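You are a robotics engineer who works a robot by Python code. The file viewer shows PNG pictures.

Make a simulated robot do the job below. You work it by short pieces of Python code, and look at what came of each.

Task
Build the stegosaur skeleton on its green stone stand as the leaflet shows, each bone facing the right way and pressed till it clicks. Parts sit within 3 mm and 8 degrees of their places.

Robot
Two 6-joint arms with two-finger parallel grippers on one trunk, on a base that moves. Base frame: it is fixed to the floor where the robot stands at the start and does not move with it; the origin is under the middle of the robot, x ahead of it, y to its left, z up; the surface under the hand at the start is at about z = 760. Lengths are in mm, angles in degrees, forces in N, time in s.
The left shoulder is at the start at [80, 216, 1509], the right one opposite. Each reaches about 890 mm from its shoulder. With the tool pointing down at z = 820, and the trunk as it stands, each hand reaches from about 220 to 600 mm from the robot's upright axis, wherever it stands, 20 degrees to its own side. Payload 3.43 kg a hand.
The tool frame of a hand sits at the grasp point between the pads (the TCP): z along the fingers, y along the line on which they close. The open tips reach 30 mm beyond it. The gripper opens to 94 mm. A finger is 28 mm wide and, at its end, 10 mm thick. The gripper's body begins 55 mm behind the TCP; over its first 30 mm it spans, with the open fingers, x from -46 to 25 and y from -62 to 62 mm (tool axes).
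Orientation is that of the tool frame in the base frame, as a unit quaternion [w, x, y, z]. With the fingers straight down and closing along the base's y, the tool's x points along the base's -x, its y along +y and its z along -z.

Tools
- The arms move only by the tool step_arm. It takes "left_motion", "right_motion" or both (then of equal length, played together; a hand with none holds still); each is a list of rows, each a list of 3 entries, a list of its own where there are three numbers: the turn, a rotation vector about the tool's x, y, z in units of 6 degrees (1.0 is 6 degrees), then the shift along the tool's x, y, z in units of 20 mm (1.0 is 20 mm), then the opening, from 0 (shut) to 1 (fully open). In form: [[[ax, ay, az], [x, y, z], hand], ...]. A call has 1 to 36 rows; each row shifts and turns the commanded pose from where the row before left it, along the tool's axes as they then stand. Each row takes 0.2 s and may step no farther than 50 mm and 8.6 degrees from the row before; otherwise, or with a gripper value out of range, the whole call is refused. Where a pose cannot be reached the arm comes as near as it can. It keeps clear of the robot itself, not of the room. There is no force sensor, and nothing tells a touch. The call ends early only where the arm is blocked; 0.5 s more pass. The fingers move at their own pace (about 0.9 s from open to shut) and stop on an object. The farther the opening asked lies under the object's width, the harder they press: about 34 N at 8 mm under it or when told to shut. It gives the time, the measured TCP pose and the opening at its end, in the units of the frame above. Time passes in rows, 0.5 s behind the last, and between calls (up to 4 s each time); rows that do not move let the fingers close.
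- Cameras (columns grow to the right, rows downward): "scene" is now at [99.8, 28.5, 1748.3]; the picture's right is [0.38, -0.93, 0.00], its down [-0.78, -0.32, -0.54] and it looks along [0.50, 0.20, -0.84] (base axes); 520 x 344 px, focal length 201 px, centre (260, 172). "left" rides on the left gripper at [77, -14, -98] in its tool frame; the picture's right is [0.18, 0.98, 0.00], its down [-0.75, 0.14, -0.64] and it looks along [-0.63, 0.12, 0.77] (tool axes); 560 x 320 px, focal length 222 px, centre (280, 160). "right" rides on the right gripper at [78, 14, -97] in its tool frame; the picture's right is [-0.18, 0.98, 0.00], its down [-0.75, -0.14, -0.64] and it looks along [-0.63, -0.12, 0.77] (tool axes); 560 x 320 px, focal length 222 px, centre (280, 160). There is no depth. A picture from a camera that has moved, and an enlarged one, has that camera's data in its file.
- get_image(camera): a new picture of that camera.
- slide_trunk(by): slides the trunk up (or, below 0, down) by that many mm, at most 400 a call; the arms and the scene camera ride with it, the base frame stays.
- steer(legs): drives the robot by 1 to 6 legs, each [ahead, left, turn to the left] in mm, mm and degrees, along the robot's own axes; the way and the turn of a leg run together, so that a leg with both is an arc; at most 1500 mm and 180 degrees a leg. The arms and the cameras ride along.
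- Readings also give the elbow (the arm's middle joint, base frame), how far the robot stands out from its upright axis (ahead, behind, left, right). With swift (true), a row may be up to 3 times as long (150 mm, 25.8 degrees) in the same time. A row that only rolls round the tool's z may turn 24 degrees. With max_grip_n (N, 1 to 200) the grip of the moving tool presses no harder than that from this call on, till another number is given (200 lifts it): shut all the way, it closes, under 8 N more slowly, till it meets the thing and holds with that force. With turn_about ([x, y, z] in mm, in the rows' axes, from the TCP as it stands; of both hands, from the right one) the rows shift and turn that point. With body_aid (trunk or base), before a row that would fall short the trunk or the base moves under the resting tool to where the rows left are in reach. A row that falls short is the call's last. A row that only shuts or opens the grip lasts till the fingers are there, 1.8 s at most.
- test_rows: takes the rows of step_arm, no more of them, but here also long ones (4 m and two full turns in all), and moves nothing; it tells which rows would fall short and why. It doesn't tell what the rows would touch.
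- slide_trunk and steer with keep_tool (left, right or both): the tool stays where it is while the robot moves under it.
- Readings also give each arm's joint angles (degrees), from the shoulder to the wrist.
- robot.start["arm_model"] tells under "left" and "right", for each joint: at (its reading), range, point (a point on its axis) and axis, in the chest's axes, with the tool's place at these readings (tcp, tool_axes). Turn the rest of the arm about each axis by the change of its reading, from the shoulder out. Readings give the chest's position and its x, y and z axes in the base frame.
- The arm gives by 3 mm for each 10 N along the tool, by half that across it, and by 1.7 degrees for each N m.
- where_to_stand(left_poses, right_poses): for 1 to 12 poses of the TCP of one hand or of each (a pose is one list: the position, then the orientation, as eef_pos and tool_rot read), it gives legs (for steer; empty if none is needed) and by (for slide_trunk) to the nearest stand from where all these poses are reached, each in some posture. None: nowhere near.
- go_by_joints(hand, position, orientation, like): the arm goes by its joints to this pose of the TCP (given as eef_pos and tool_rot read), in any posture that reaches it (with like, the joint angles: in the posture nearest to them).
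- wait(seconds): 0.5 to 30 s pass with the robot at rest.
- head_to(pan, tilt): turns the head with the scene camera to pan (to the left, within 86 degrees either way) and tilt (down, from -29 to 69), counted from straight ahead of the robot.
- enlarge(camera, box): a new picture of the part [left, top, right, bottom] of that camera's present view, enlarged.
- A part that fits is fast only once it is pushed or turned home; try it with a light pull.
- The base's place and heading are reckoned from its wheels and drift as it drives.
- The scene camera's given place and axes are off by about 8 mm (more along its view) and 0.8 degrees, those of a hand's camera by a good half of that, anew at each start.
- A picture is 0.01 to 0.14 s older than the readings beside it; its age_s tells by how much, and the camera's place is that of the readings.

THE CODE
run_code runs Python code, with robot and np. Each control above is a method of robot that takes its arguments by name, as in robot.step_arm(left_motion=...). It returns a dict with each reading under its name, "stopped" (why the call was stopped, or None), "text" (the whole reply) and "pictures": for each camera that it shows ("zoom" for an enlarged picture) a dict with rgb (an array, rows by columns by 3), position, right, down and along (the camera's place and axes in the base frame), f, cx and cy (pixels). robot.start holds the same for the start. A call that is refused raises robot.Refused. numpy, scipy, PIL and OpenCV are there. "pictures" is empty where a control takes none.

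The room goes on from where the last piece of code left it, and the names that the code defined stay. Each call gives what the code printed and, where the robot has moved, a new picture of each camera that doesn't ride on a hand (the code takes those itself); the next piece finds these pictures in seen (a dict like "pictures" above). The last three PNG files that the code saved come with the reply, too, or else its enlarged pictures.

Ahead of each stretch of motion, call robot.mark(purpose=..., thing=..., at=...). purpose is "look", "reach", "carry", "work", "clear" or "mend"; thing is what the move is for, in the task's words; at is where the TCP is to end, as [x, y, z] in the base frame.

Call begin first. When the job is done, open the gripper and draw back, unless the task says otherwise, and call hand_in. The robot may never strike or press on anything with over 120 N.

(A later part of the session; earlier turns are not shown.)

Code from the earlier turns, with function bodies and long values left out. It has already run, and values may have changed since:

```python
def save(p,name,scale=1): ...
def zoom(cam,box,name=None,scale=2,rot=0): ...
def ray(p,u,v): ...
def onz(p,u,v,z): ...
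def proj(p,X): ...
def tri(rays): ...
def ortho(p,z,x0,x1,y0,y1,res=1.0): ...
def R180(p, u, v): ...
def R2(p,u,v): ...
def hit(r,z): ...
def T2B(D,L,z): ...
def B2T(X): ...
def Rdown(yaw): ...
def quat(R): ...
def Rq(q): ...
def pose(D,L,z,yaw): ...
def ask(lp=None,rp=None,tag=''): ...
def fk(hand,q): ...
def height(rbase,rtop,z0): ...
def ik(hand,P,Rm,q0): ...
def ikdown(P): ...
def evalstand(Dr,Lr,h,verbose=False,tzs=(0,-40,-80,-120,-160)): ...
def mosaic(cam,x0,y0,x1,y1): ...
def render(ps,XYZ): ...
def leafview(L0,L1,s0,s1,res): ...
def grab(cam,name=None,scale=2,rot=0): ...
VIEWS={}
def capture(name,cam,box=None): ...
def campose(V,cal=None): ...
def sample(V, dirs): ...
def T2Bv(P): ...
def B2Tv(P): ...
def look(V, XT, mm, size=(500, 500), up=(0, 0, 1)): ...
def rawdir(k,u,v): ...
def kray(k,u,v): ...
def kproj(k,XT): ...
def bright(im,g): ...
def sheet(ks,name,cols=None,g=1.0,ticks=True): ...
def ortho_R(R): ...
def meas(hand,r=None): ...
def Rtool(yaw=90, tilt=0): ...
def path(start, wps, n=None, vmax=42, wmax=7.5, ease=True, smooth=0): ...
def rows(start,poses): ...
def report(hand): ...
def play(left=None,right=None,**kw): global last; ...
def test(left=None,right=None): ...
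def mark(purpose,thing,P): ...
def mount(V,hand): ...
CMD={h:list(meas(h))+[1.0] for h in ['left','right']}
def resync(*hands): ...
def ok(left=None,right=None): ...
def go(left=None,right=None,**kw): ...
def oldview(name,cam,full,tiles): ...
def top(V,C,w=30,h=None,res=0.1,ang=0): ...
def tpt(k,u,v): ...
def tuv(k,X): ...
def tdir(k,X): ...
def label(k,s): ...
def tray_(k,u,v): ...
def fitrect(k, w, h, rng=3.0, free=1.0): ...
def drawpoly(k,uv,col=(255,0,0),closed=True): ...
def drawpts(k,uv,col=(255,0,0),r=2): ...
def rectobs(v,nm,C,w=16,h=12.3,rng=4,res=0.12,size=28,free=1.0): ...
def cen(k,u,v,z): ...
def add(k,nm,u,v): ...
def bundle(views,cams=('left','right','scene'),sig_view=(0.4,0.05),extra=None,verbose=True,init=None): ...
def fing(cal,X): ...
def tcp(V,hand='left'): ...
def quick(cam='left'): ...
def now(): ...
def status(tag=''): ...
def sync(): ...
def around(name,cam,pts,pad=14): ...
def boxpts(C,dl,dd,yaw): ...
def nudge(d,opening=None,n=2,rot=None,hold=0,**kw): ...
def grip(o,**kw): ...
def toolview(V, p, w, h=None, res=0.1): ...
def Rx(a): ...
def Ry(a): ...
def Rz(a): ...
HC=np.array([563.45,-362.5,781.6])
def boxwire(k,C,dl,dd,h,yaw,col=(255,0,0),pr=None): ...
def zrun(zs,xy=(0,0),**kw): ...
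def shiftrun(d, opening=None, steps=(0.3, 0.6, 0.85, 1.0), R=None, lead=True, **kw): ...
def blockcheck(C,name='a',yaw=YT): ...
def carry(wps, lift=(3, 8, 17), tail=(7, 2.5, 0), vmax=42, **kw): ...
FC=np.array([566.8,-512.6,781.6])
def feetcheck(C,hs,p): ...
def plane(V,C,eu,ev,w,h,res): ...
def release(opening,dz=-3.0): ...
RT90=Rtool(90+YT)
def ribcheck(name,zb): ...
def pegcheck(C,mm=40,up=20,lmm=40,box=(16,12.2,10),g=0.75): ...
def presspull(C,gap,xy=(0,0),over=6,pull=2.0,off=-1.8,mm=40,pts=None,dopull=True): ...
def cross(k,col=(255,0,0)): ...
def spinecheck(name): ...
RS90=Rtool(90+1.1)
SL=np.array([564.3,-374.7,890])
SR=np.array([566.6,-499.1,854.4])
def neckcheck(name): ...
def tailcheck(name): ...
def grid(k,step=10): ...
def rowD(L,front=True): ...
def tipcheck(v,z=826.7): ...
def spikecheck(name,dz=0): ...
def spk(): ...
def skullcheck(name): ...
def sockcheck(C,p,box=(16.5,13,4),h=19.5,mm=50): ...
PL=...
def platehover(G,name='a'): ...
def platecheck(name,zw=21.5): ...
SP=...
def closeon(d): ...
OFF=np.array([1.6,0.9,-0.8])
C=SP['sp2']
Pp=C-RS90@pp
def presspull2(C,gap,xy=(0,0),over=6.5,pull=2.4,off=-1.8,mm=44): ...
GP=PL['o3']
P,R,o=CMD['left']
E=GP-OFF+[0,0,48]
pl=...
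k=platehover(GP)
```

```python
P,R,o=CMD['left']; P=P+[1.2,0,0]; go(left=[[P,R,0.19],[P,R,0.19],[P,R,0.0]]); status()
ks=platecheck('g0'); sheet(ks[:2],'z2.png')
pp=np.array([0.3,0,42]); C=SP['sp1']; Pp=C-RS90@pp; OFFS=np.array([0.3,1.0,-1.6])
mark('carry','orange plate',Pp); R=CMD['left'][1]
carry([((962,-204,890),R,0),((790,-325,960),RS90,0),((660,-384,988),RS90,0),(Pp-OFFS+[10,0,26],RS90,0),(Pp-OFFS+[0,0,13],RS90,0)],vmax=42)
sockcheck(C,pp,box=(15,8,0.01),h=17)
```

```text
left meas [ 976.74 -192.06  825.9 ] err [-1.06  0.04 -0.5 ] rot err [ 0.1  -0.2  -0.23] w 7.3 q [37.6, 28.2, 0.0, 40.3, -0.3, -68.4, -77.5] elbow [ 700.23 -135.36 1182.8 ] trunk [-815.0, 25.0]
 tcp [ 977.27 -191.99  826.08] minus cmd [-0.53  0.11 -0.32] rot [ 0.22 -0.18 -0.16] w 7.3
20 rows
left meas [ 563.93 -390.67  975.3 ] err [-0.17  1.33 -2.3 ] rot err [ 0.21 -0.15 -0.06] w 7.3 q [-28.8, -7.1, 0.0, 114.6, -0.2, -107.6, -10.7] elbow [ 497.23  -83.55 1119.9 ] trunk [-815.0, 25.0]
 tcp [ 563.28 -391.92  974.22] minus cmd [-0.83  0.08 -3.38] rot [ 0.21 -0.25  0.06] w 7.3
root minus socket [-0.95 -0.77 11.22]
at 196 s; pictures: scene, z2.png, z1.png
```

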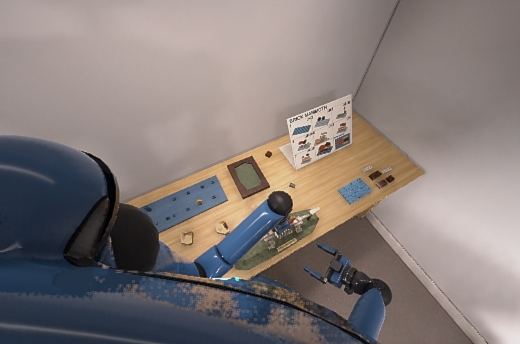

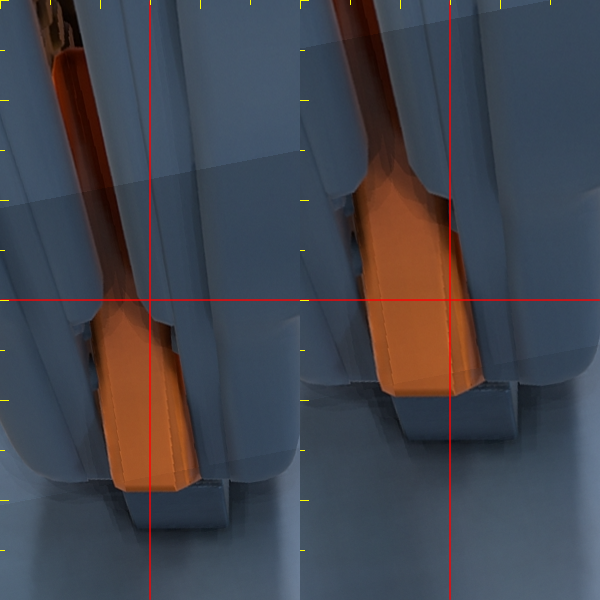

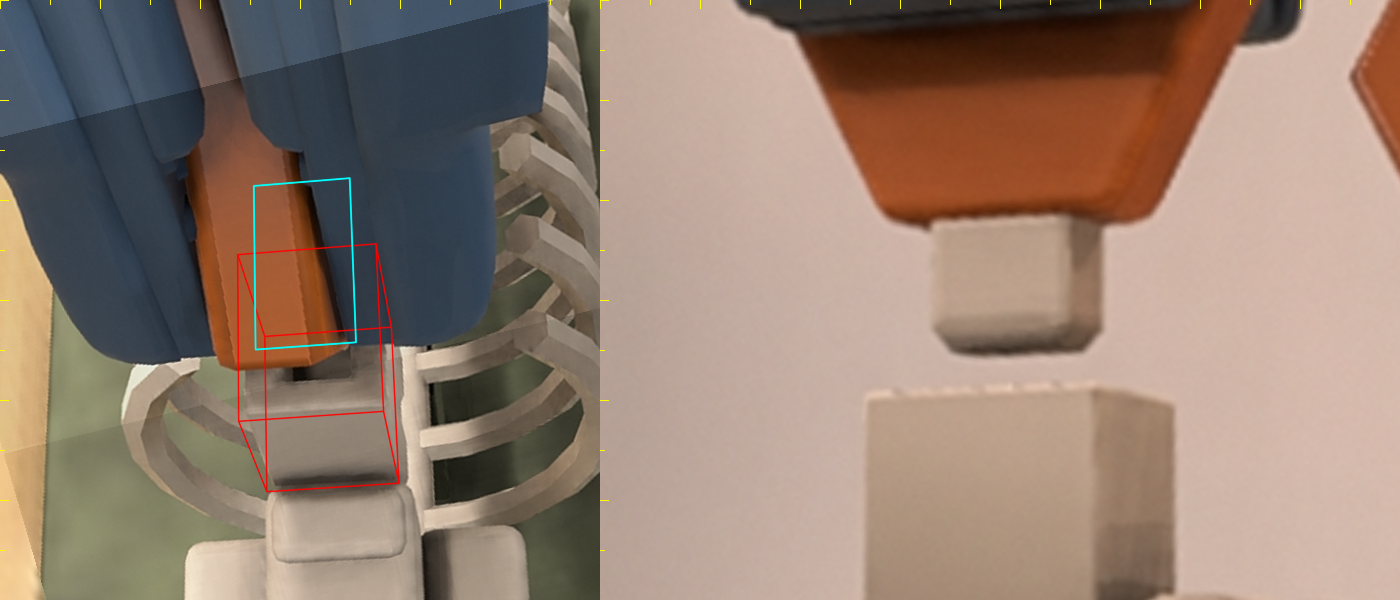

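```python
mark('work','orange plate',Pp)
sheet(presspull2(C,10.9,xy=(0.3,0.0),over=7.5),'z1.png')
```

```text
left meas [ 565.33 -389.96  963.7 ] err [0.92 2.04 4.5 ] rot err [-0.05 -0.41  0.04] w 7.3 q [-28.7, -7.2, 0.0, 112.7, -0.3, -105.5, -10.8] elbow [ 499.3  -82.6 1119.6] trunk [-815.0, 25.0]
 tcp [ 564.57 -391.17  964.4 ] minus cmd [0.16 0.83 5.2 ] rot [ 0.09 -0.35 -0.  ] w 7.3
seat 966.7 965.8499412048479 pull by 9.474970602423923
left meas [ 565.63 -390.06  963.8 ] err [ 1.22  1.94 -4.87] rot err [ 0.   -0.26  0.19] w 7.3 q [-28.7, -7.3, 0.0, 113.0, -0.2, -105.6, -10.8] elbow [ 497.43  -83.45 1122.2 ] trunk [-815.0, 25.0]
 tcp [ 565.64 -391.56  966.82] minus cmd [ 1.23  0.44 -1.85] rot [ 0.03 -0.12  0.04] w 7.3
at 198 s; pictures: scene, z1.png
```

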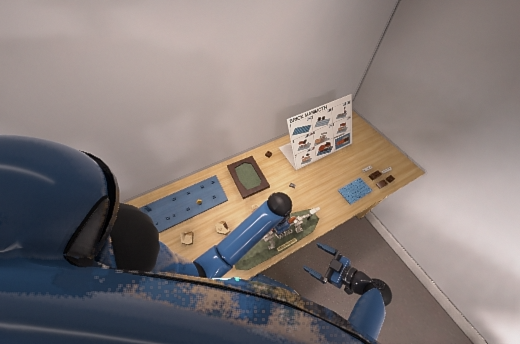

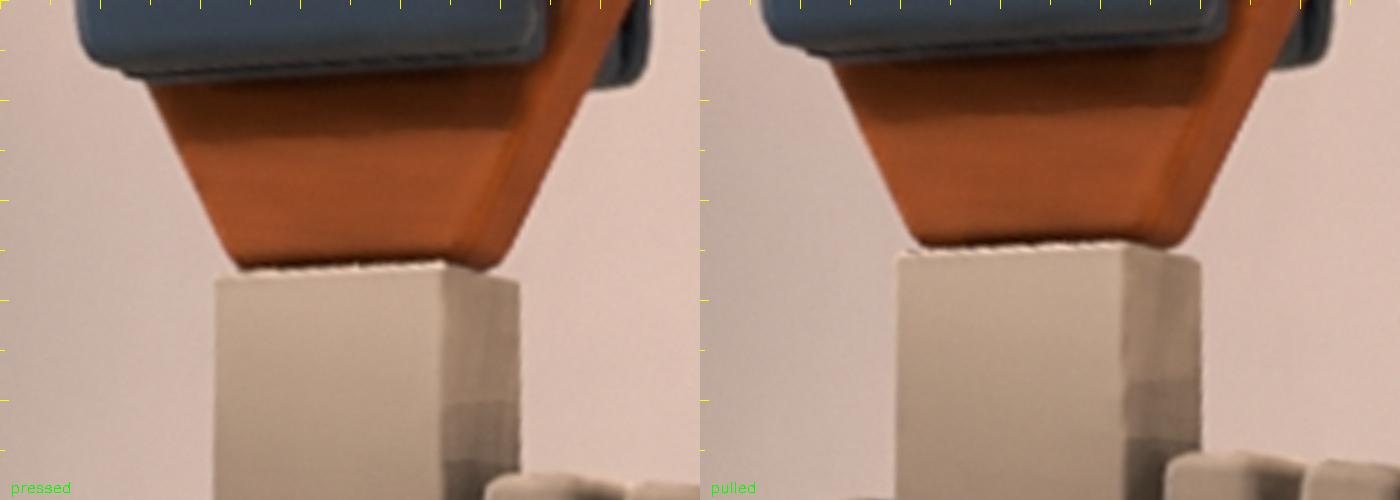

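```python
status()
capture('R9','right',[150,10,440,190])
sheet([look('R9',SL+[0,8,4],60,(700,350)),look('R9',SR+[0,-10,4],60,(700,350)),look('R9',HC+[0,0,4],70,(700,350)),look('R9',FC+[0,0,4],70,(700,350))],'z1.png',cols=2)
```

```text
tcp [ 565.64 -391.56  966.82] minus cmd [ 1.23  0.44 -1.85] rot [ 0.03 -0.12  0.04] w 7.3
at 198 s; pictures: z1.png
```

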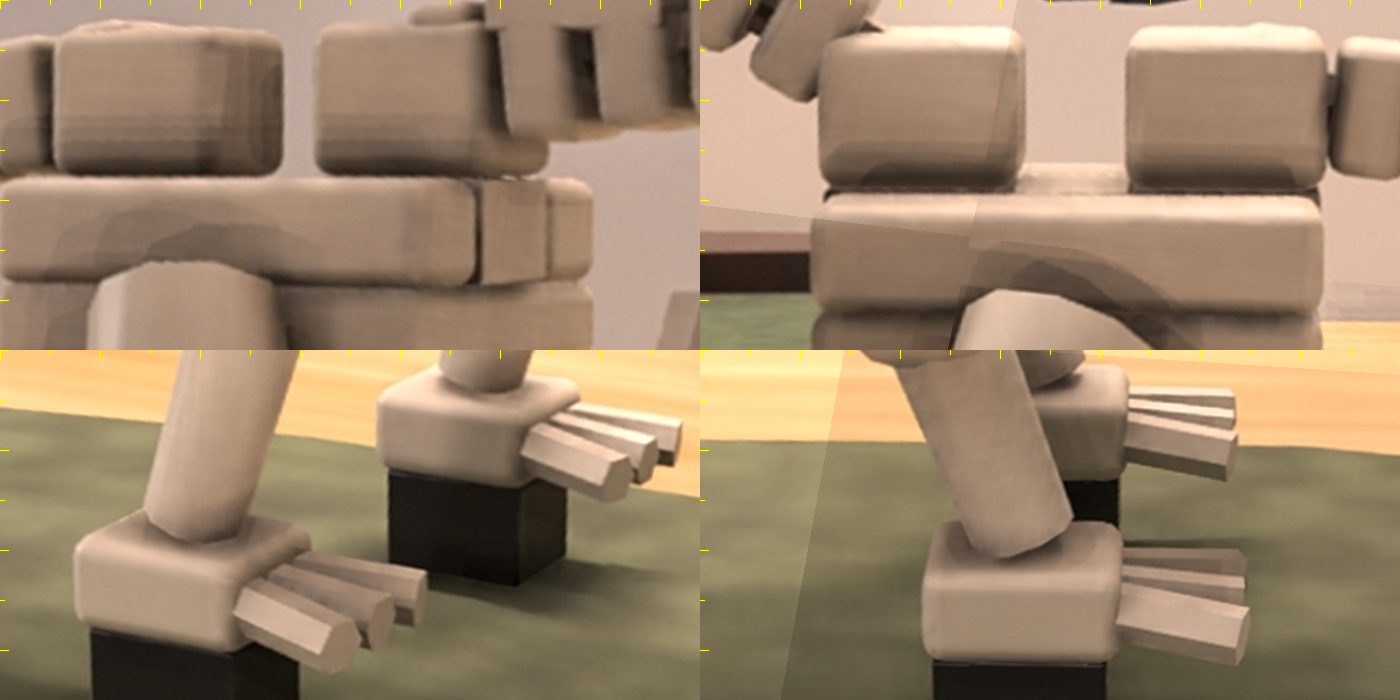

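```python
mark('clear','orange plate',Pp+[0,35,30])
release(0.26,-2.4)
GP=np.array([889.8,-149.1,823.5]); P,R,o=CMD['left']
mark('reach','yellow plate',GP)
pl=[[P+d,R,0.27] for d in np.array([[0,3,5],[-0.3,14,15],[-0.6,30,22],[0,45,25]])]
E=GP-OFF+[0,0,36]
pl+=path(pl[-1],[(P+[40,58,22],R,0.3),((720,-290,955),RT90,0.3),((865,-172,892),RT90,0.3),(E+[0,0,16],RT90,0.3)],vmax=42,smooth=1)+[[E+[0,0,z],RT90,0.3] for z in (6,0)]
go(left=pl); status()
k=platehover(GP)
capture('R8','right',[150,20,440,200])
sheet([k,look('R8',(565,-400,900),220,(900,700))],'z1.png')
```

```text
left meas [ 563.67 -392.71  963.  ] err [-0.74 -0.71 -3.27] rot err [ 0.   -0.26  0.19] w 24.1 q [-28.7, -7.4, 0.0, 112.7, -0.2, -105.3, -10.7] elbow [ 497.43  -83.45 1122.2 ] trunk [-815.0, 25.0]
 tcp [ 563.77 -393.32  962.76] minus cmd [-0.64 -1.32 -3.52] rot [-0.01 -0.07  0.01] w 24.1
left meas [ 888.05 -147.83  858.  ] err [-0.15  2.17 -2.3 ] rot err [0.1  0.05 0.13] w 27.8 q [41.2, 6.6, 0.0, 78.3, 0.0, -84.9, -81.1] elbow [ 581.33 -104.23 1127.9 ] trunk [-815.0, 25.0]
 tcp [ 889.74 -148.51  857.59] minus cmd [ 1.54  1.49 -2.71] rot [ 0.03 -0.02 -0.06] w 27.8
tcp minus grasp [-0.06  0.59 34.09]
at 203 s; pictures: scene, z1.png
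```

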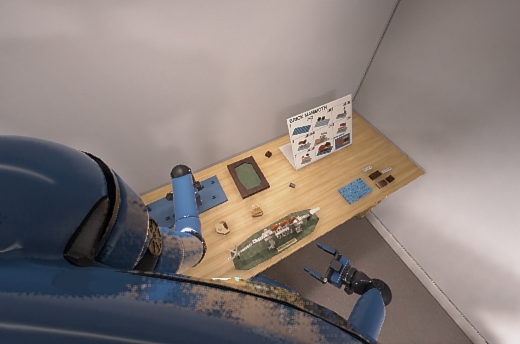

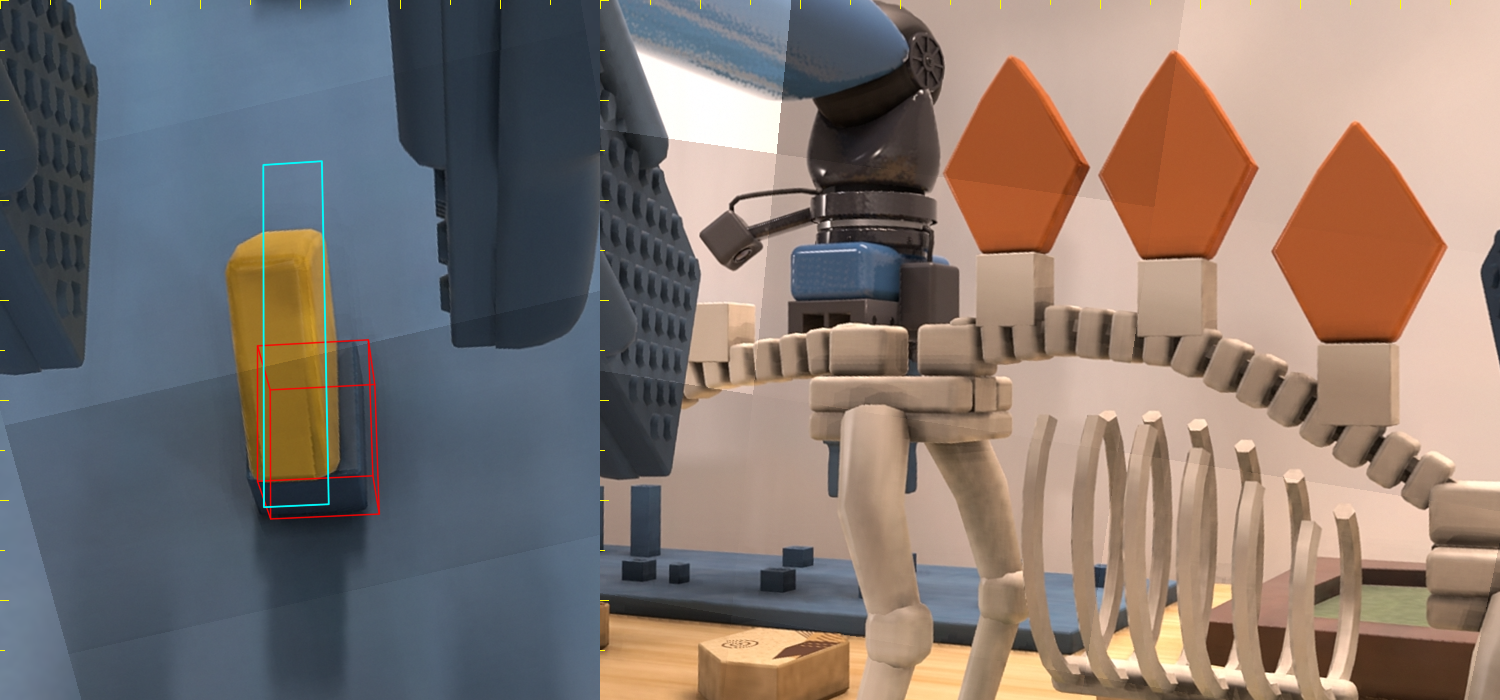

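```python
mark('reach','yellow plate',GP)
shiftrun((0.5,-0.2,-35.5),opening=0.19,steps=(0.3,0.65,0.9,1.0))
sheet(platecheck('a',26),'z1.png')
```

```text
left meas [ 890.56 -149.31  823.2 ] err [ 1.86  0.89 -1.6 ] rot err [0.1  0.05 0.13] w 18.2 q [41.1, 8.4, 0.0, 69.7, 0.0, -78.1, -81.1] elbow [ 587.64 -105.79 1129.7 ] trunk [-815.0, 25.0]
 tcp [ 890.39 -148.36  824.76] minus cmd [ 1.69  1.84 -0.04] rot [-0.03  0.03 -0.01] w 18.2
at 204 s; pictures: scene, z1.png
```

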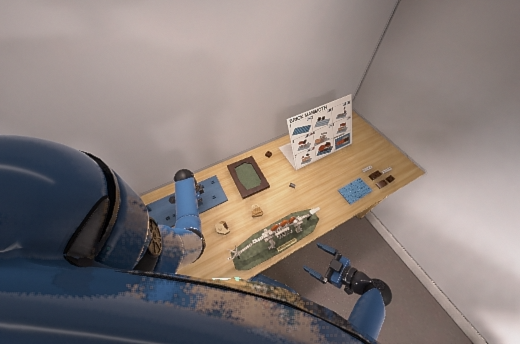

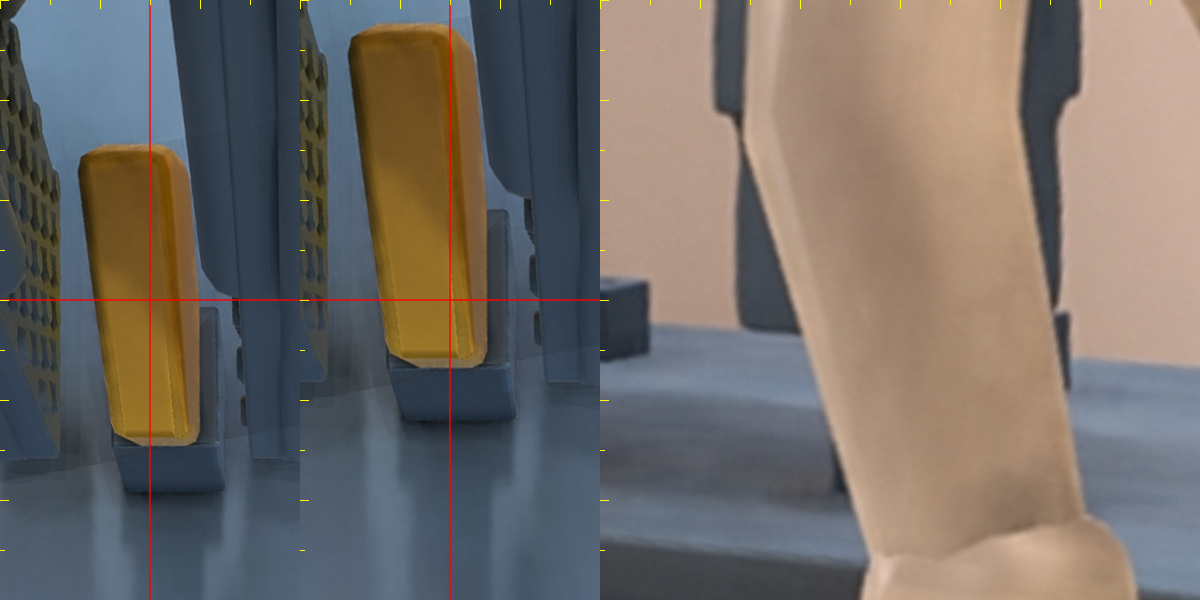

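```python
grip(0.0); status()
ks=platecheck('g0',26); sheet(ks[:2],'z2.png')
pp=np.array([-0.3,0,40.3]); C=SP['y']; Pp=C-RS90@pp; OFFS=np.array([0.0,0.7,-1.8])
mark('carry','yellow plate',Pp); R=CMD['left'][1]
carry([((880,-160,885),R,0),((770,-260,950),RS90,0),((650,-300,978),RS90,0),(Pp-OFFS+[10,0,27],RS90,0),(Pp-OFFS+[0,0,13],RS90,0)],vmax=40)
sockcheck(C,pp,box=(15,8,0.01),h=17)
```

```text
left meas [ 890.78 -149.35  823.  ] err [ 2.08  0.85 -1.8 ] rot err [0.1  0.05 0.13] w 6.9 q [41.1, 8.4, 0.0, 69.7, 0.0, -78.1, -81.1] elbow [ 590.26 -106.61 1131.5 ] trunk [-815.0, 25.0]
 tcp [ 890.59 -148.49  824.67] minus cmd [ 1.89  1.71 -0.13] rot [-0.03  0.   -0.02] w 6.9
18 rows
left meas [ 561.93 -300.74  963.6 ] err [-0.86  0.26 -1.3 ] rot err [0.36 0.06 0.04] w 6.9 q [-24.2, -21.6, 0.0, 124.5, -0.1, -103.1, -15.2] elbow [ 472.37    0.03 1134.  ] trunk [-815.0, 25.0]
 tcp [ 563.26 -301.19  962.62] minus cmd [ 0.46 -0.19 -2.28] rot [ 0.39 -0.05  0.04] w 6.9
root minus socket [ 0.5  -0.61 12.52]
at 209 s; pictures: scene, z2.png, z1.png
```

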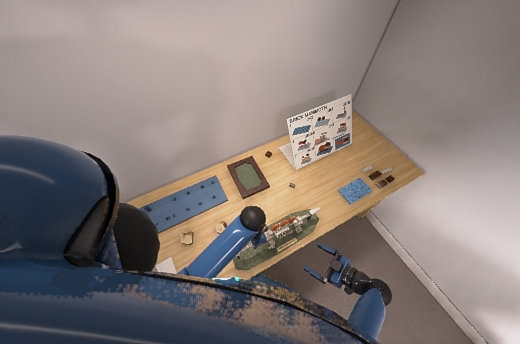

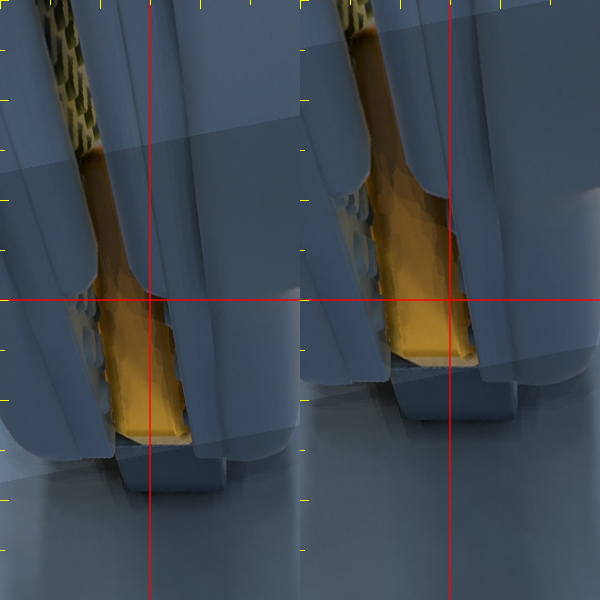

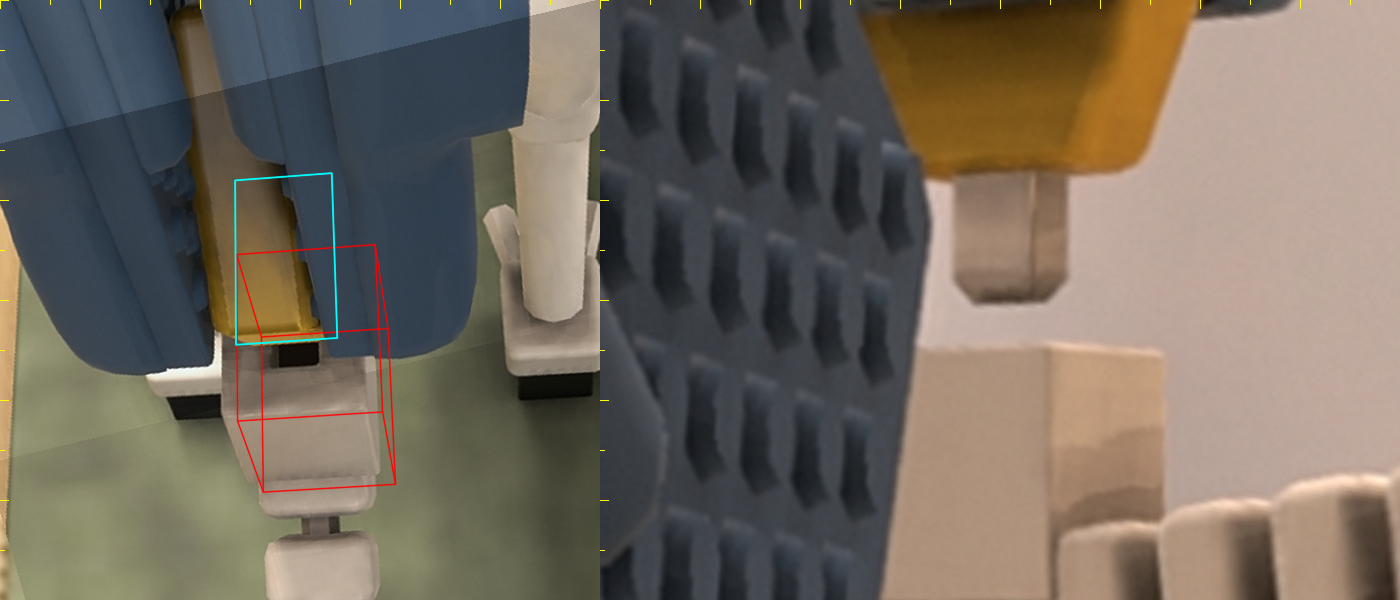

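```python
mark('work','yellow plate',Pp)
P,R,o=CMD['left']; gap=10.9; seat1=P[2]-gap
go(left=[[P+[0.6,0.8,z],R,o] for z in (-0.5,-2.5,-5.5,-8.5,-11.5,-14.5,-17.2)]); status()
pts=[C+[0,20,18],C+[0,-20,-10],C+[0,20,-10],C+[0,-20,18]]
around('b','right',pts,pad=4); sheet([label(look('b',C+[0,0,3],44,(700,500)),'pressed')],'z1.png')
```

```text
left meas [ 562.69 -300.05  952.6 ] err [-0.71  0.15  4.9 ] rot err [ 0.05 -0.1  -0.06] w 6.9 q [-23.8, -22.0, 0.0, 122.7, -0.1, -100.7, -15.6] elbow [ 469.22    5.35 1130.8 ] trunk [-815.0, 25.0]
 tcp [ 564.11 -299.95  951.92] minus cmd [0.72 0.25 4.22] rot [-0.12 -0.1  -0.01] w 6.9
at 210 s; pictures: scene, z1.png
```

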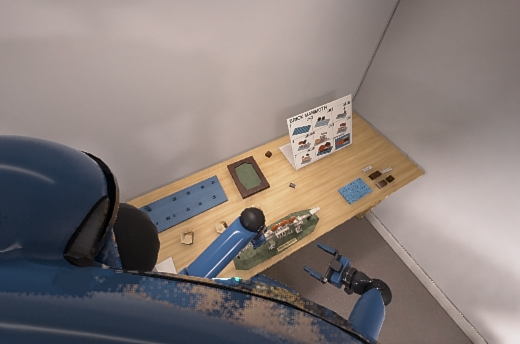

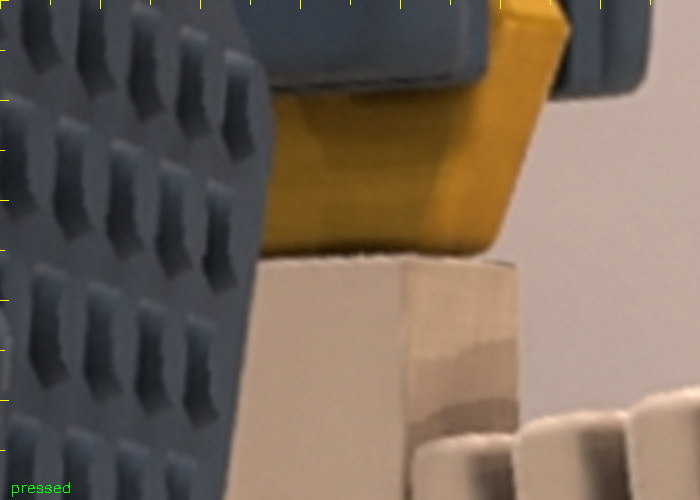

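```python
import inspect
print(CMD['left'], C, Pp, seat1)
status()
```

```text
[array([ 563.39, -300.2 ,  947.7 ]), array([[-0.02,  1.  ,  0.  ],
       [ 1.  ,  0.02,  0.  ],
       [ 0.  ,  0.  , -1.  ]]), 0] [ 562.8 -300.6  909.8] [ 562.79 -300.3   950.1 ] 953.9999999999999
 tcp [ 564.11 -299.95  951.92] minus cmd [0.72 0.25 4.22] rot [-0.12 -0.1  -0.01] w 6.9
at 210 s; pictures: none, as the robot has not moved
```

```python
mark('work','yellow plate',Pp); zrun([4.8,8.6])
around('c','right',pts,pad=4)
ks=[look(v,C+[0,0,3],44,(700,500)) for v in ('b','c')]
sheet(ks,'z1.png')
```

```text
left meas [ 563.03 -300.43  953.8 ] err [-0.36 -0.23 -2.5 ] rot err [ 0.1   0.05 -0.06] w 6.9 q [-23.7, -22.0, 0.0, 123.4, 0.0, -101.4, -15.7] elbow [ 472.61    3.71 1133.4 ] trunk [-815.0, 25.0]
 tcp [ 563.38 -299.67  954.23] minus cmd [-0.01  0.53 -2.07] rot [ 0.22  0.05 -0.02] w 6.9
at 211 s; pictures: scene, z1.png
```

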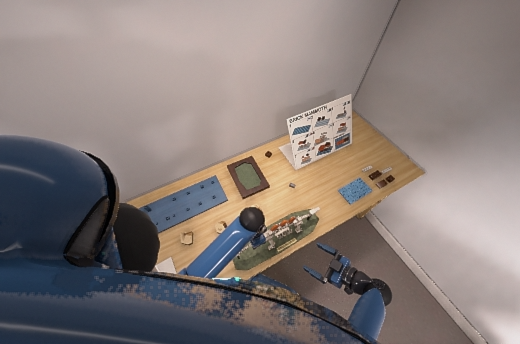

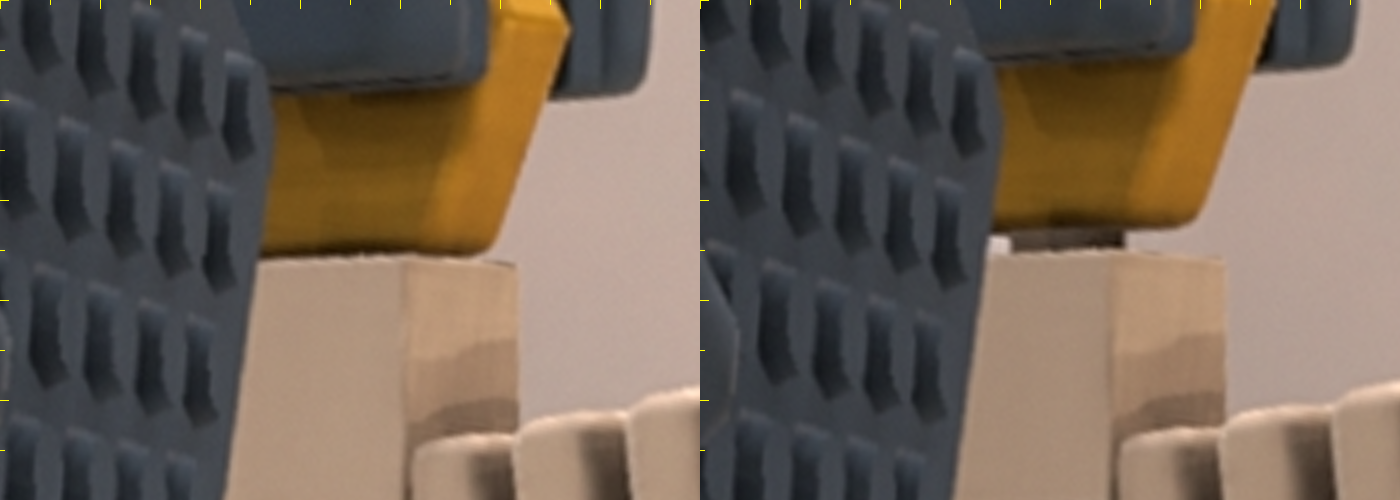

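```python
print(SP, pts)
capture('LH','left',[130,0,430,235])
ks=[look('LH',C+[0,0,10],110,(700,600)), look('c',C+[0,0,10],70,(700,600))]
sheet(ks,'z1.png')
```

```text
{'sp3': array([ 566. , -474.8,  898.5]), 'sp2': array([ 565.2, -432.8,  917.9]), 'sp1': array([ 564.4, -390.7,  921. ]), 'y': array([ 562.8, -300.6,  909.8])} [array([ 562.8, -280.6,  927.8]), array([ 562.8, -320.6,  899.8]), array([ 562.8, -280.6,  899.8]), array([ 562.8, -320.6,  927.8])]
at 211 s; pictures: z1.png
```

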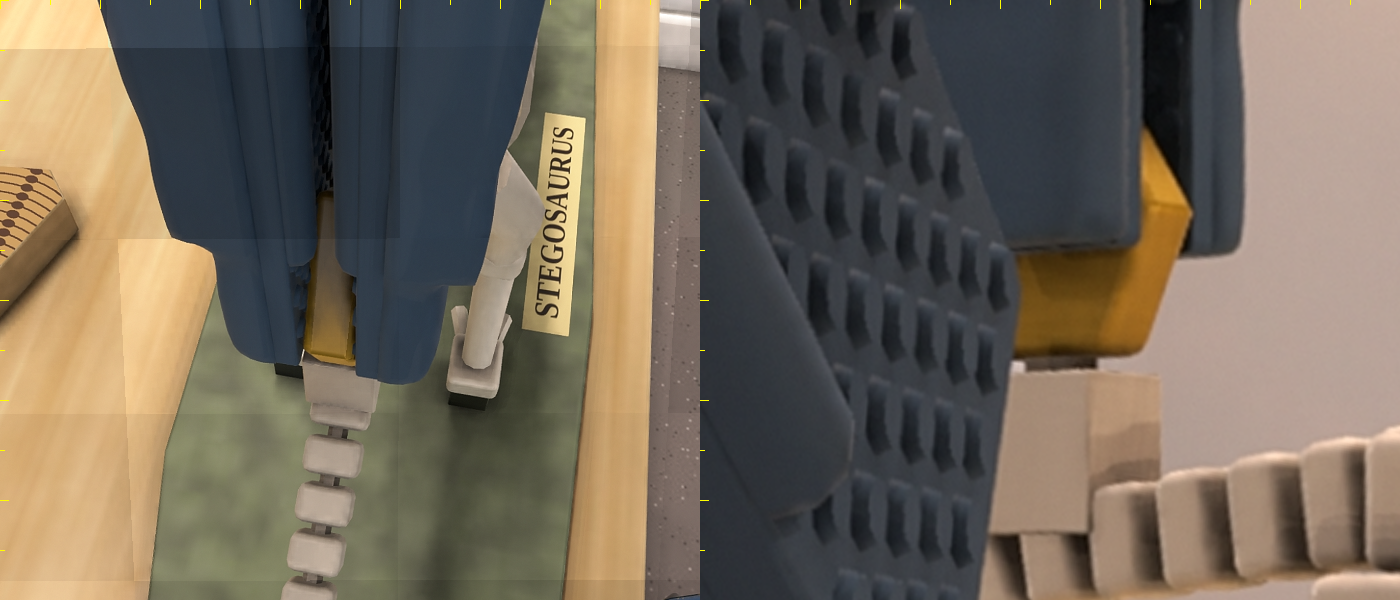

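```python
mark('mend','yellow plate',Pp+[0,0,12]); zrun([5,10])
sockcheck(C,pp,box=(15,8,0.01),h=17)
```

```text
left meas [ 563.36 -299.31  965.6 ] err [-0.03  0.89 -0.7 ] rot err [ 0.26 -0.25  0.09] w 6.9 q [-23.7, -21.8, 0.0, 124.9, -0.1, -103.3, -15.7] elbow [ 471.26    1.22 1134.8 ] trunk [-815.0, 25.0]
 tcp [ 564.31 -298.98  963.7 ] minus cmd [ 0.91  1.22 -2.6 ] rot [0.16 0.01 0.01] w 6.9
root minus socket [ 1.5   1.44 13.6 ]
at 212 s; pictures: scene, z1.png
```

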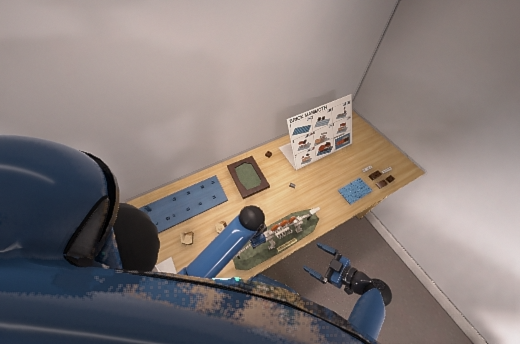

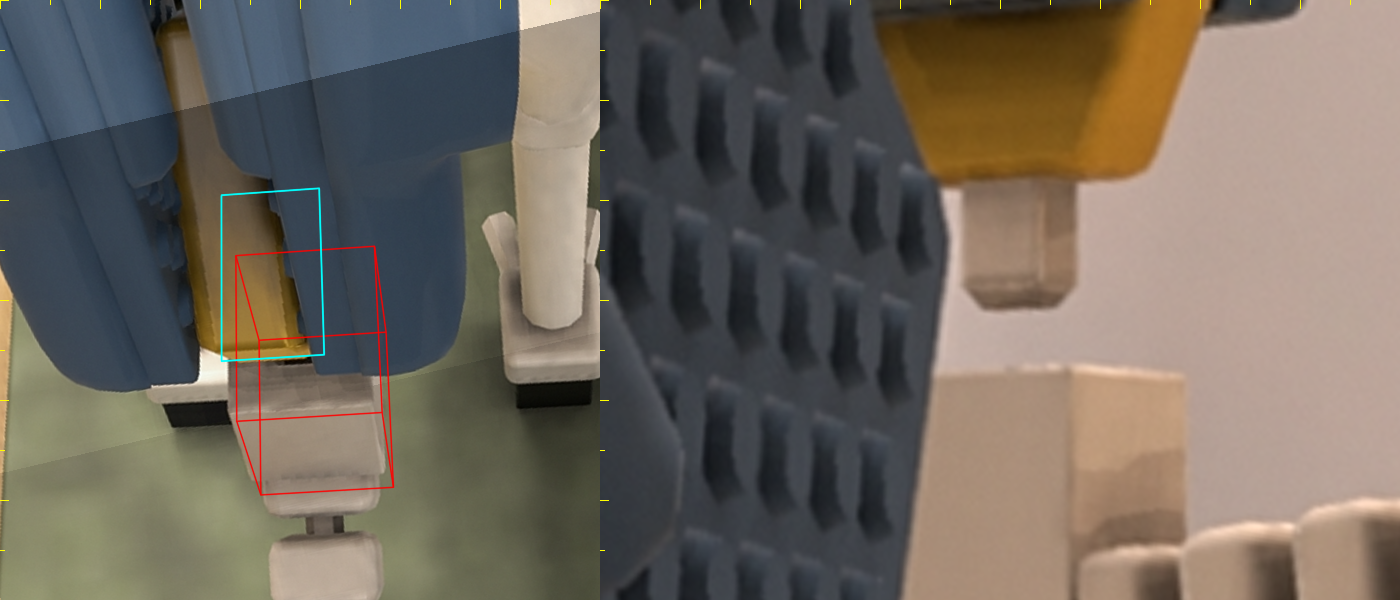

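```python
mark('mend','yellow plate',Pp)
z0=CMD['left'][0][2]; tgt=945.0
d=z0-tgt; zs=list(-np.linspace(0,d,7)[1:]); zs.append(zs[-1])
zrun(zs)
around('b','right',pts,pad=4)
sheet([look('b',C+[0,0,3],44,(700,500)),look('c',C+[0,0,3],44,(700,500))],'z1.png')
```

```text
left meas [ 563.68 -299.05  953.1 ] err [0.29 1.15 8.1 ] rot err [ 0.05 -0.1  -0.06] w 6.9 q [-23.9, -21.8, 0.0, 122.6, -0.1, -100.9, -15.6] elbow [ 471.26    1.22 1134.8 ] trunk [-815.0, 25.0]
 tcp [ 564.05 -299.27  952.16] minus cmd [0.66 0.93 7.16] rot [ 0.1  -0.22 -0.11] w 6.9
at 214 s; pictures: scene, z1.png
```

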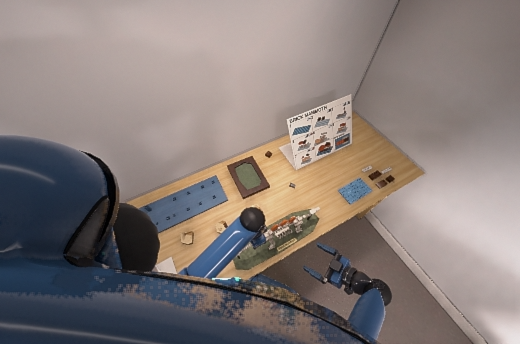

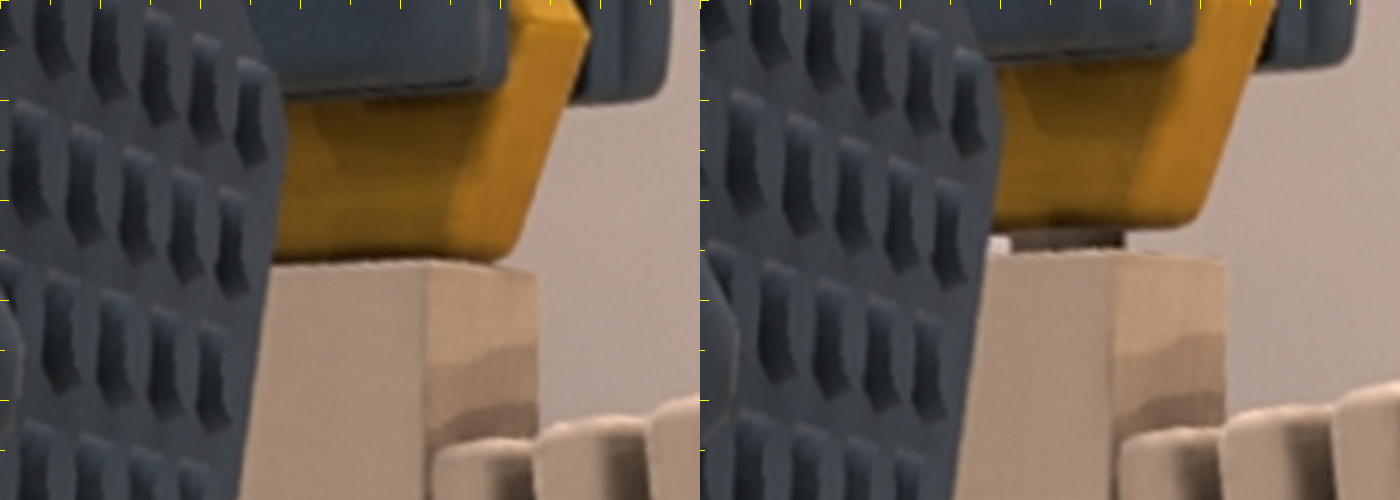

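```python
mark('work','yellow plate',Pp); zrun([4,8,11.2])
around('c2','right',pts,pad=4)
sheet([look('b',C+[0,0,3],44,(700,500)),look('c2',C+[0,0,3],44,(700,500))],'z1.png')
```

```text
left meas [ 562.71 -300.69  954.2 ] err [-0.68 -0.49 -2.  ] rot err [ 0.31 -0.1  -0.06] w 6.9 q [-23.9, -21.9, 0.0, 123.3, -0.1, -101.6, -15.5] elbow [ 471.26    1.22 1134.8 ] trunk [-815.0, 25.0]
 tcp [ 563.01 -300.41  955.41] minus cmd [-0.39 -0.21 -0.79] rot [ 0.34 -0.09  0.05] w 6.9
at 215 s; pictures: scene, z1.png
```

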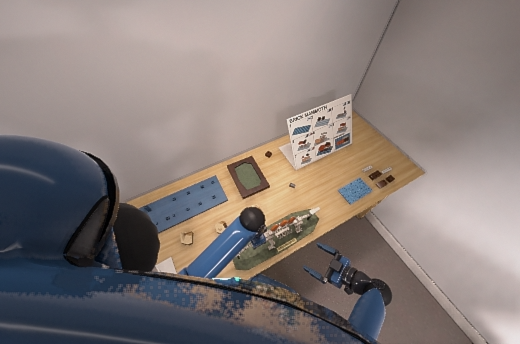

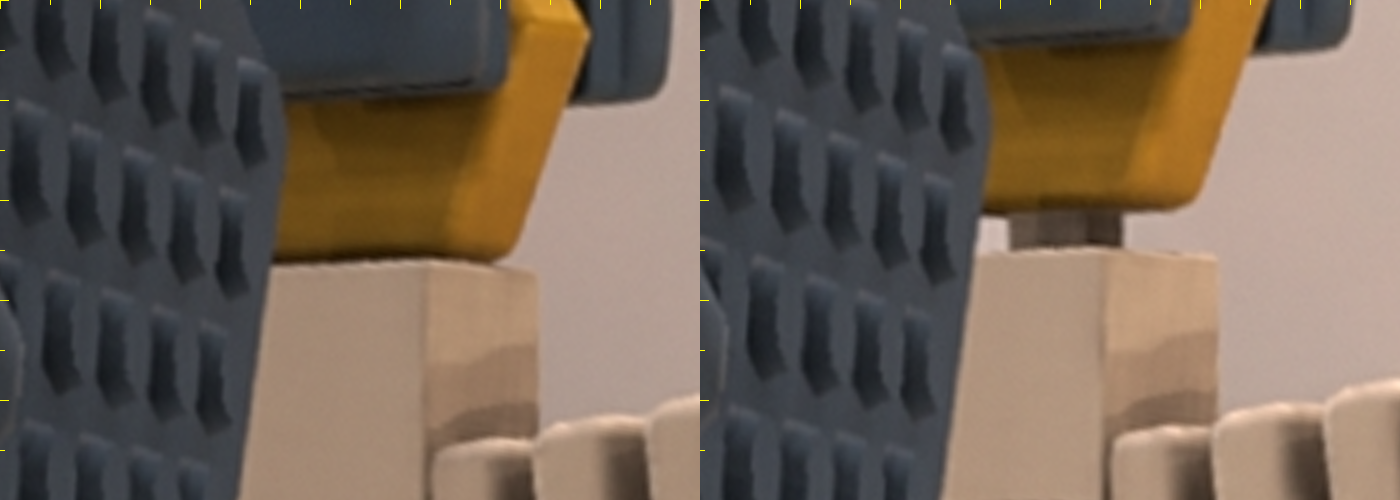

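```python
print([(k,v['cam']) for k,v in VIEWS.items()])
import os,glob
print(sorted(glob.glob('*.png'),key=os.path.getmtime))
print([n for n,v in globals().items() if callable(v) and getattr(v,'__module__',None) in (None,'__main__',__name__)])
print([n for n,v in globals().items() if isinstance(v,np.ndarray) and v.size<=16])
```

```text
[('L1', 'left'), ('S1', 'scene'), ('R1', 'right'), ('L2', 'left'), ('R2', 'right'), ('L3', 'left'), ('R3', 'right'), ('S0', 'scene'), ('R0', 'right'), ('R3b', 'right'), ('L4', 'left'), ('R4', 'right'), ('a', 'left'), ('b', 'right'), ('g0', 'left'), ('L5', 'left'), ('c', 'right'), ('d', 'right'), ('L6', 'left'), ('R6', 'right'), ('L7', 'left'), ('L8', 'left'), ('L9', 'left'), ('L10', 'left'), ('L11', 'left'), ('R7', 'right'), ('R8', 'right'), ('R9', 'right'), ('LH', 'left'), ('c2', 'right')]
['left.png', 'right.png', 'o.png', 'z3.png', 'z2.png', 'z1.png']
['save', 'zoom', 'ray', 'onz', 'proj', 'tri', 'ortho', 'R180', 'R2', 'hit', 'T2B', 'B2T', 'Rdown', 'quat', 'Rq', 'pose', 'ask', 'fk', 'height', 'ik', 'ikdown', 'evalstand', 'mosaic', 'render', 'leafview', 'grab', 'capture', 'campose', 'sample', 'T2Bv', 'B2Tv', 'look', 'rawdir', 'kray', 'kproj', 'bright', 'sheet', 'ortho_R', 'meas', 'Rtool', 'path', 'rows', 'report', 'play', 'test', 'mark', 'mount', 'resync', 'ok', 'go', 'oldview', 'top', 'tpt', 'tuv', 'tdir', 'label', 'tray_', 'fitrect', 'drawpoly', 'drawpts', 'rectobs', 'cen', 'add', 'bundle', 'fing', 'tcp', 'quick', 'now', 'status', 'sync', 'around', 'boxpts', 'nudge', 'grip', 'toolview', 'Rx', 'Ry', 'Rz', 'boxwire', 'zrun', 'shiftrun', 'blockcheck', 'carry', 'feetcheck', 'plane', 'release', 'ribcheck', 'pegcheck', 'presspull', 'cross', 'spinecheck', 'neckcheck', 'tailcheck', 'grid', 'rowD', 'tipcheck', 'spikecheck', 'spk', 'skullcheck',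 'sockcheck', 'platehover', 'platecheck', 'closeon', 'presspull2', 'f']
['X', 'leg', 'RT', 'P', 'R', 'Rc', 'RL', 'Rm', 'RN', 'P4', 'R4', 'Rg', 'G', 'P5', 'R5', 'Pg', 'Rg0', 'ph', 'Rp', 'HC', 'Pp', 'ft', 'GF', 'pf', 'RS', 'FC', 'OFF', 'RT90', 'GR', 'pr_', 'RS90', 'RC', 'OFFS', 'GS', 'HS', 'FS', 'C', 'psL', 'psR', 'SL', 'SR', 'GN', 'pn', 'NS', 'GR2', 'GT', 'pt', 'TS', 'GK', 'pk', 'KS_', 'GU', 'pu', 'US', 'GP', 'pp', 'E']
at 215 s; pictures: none, as the robot has not moved
```

```python
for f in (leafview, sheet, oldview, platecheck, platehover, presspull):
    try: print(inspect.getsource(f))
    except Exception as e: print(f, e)
from PIL import Image
for n in ('o.png','z2.png','z3.png'): print(n, Image.open(n).size)
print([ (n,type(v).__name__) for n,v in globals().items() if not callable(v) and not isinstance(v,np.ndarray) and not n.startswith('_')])
```

```text
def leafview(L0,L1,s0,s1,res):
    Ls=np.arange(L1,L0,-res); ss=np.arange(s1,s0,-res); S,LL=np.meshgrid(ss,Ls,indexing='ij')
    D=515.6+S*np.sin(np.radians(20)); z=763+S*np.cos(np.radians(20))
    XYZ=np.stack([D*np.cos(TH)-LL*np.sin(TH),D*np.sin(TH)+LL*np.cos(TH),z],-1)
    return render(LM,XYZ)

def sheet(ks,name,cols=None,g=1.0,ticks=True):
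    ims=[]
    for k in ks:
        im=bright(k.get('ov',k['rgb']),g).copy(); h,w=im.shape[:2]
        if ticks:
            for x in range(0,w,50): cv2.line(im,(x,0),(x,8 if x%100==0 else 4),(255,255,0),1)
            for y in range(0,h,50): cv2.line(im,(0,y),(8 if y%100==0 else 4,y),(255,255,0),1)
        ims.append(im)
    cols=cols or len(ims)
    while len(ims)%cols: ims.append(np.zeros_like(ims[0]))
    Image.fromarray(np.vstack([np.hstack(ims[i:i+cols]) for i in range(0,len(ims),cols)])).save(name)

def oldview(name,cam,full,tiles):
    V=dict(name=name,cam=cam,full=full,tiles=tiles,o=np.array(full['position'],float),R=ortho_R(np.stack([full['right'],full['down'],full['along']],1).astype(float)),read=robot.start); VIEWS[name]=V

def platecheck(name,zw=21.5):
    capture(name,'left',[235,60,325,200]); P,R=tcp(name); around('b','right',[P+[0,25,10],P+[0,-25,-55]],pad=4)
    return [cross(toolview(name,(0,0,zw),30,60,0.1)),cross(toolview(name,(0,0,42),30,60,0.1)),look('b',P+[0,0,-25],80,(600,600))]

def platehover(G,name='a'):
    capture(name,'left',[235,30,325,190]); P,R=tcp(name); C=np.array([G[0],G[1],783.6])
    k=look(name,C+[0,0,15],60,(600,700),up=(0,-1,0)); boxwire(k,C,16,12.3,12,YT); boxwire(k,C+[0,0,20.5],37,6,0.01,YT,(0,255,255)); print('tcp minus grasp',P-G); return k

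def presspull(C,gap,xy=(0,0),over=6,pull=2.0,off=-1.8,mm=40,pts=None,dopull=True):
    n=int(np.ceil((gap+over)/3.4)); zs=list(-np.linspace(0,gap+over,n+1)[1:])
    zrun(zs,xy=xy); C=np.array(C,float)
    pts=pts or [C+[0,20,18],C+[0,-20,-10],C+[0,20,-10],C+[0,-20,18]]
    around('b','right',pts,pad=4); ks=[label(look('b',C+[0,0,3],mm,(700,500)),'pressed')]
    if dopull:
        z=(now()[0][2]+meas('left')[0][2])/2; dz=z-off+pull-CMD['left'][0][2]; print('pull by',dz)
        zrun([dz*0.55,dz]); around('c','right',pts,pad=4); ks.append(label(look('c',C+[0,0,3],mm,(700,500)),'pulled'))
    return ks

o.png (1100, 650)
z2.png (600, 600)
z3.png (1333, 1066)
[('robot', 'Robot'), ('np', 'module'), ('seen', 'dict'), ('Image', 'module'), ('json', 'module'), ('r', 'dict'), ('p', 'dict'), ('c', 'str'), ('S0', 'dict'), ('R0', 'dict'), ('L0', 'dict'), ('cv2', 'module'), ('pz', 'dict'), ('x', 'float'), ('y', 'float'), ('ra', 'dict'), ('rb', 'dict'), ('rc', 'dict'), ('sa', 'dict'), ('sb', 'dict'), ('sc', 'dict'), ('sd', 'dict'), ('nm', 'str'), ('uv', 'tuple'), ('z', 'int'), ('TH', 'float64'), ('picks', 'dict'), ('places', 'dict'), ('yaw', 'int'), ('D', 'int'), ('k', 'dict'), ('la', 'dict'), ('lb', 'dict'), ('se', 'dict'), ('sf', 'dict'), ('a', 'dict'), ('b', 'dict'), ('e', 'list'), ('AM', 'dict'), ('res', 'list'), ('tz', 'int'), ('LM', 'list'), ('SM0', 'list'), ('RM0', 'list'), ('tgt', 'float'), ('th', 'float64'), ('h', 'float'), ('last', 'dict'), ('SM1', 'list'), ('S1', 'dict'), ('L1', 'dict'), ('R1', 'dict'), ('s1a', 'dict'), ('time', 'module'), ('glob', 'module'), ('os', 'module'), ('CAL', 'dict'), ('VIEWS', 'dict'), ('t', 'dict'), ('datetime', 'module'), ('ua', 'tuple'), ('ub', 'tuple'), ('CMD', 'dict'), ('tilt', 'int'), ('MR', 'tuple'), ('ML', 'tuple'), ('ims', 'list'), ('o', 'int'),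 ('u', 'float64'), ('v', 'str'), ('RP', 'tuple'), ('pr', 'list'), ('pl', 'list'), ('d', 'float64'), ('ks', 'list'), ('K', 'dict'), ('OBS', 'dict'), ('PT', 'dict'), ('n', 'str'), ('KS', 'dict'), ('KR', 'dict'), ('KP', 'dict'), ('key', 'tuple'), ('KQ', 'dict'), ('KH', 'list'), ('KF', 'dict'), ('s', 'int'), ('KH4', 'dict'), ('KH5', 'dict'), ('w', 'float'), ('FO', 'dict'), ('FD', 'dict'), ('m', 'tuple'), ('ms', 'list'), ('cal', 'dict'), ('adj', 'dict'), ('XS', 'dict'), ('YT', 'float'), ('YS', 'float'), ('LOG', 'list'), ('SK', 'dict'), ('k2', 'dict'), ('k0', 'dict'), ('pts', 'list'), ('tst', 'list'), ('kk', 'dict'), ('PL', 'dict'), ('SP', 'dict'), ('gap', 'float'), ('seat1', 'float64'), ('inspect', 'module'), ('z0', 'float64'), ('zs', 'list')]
at 215 s; pictures: none, as the robot has not moved
```

```python
im=leafview(100,700,-10,330,0.4); print(im.shape)
Image.fromarray(bright(im,1.0)).save('z1.png')
```

```text
(850, 1500, 3)
at 215 s; pictures: z1.png
```

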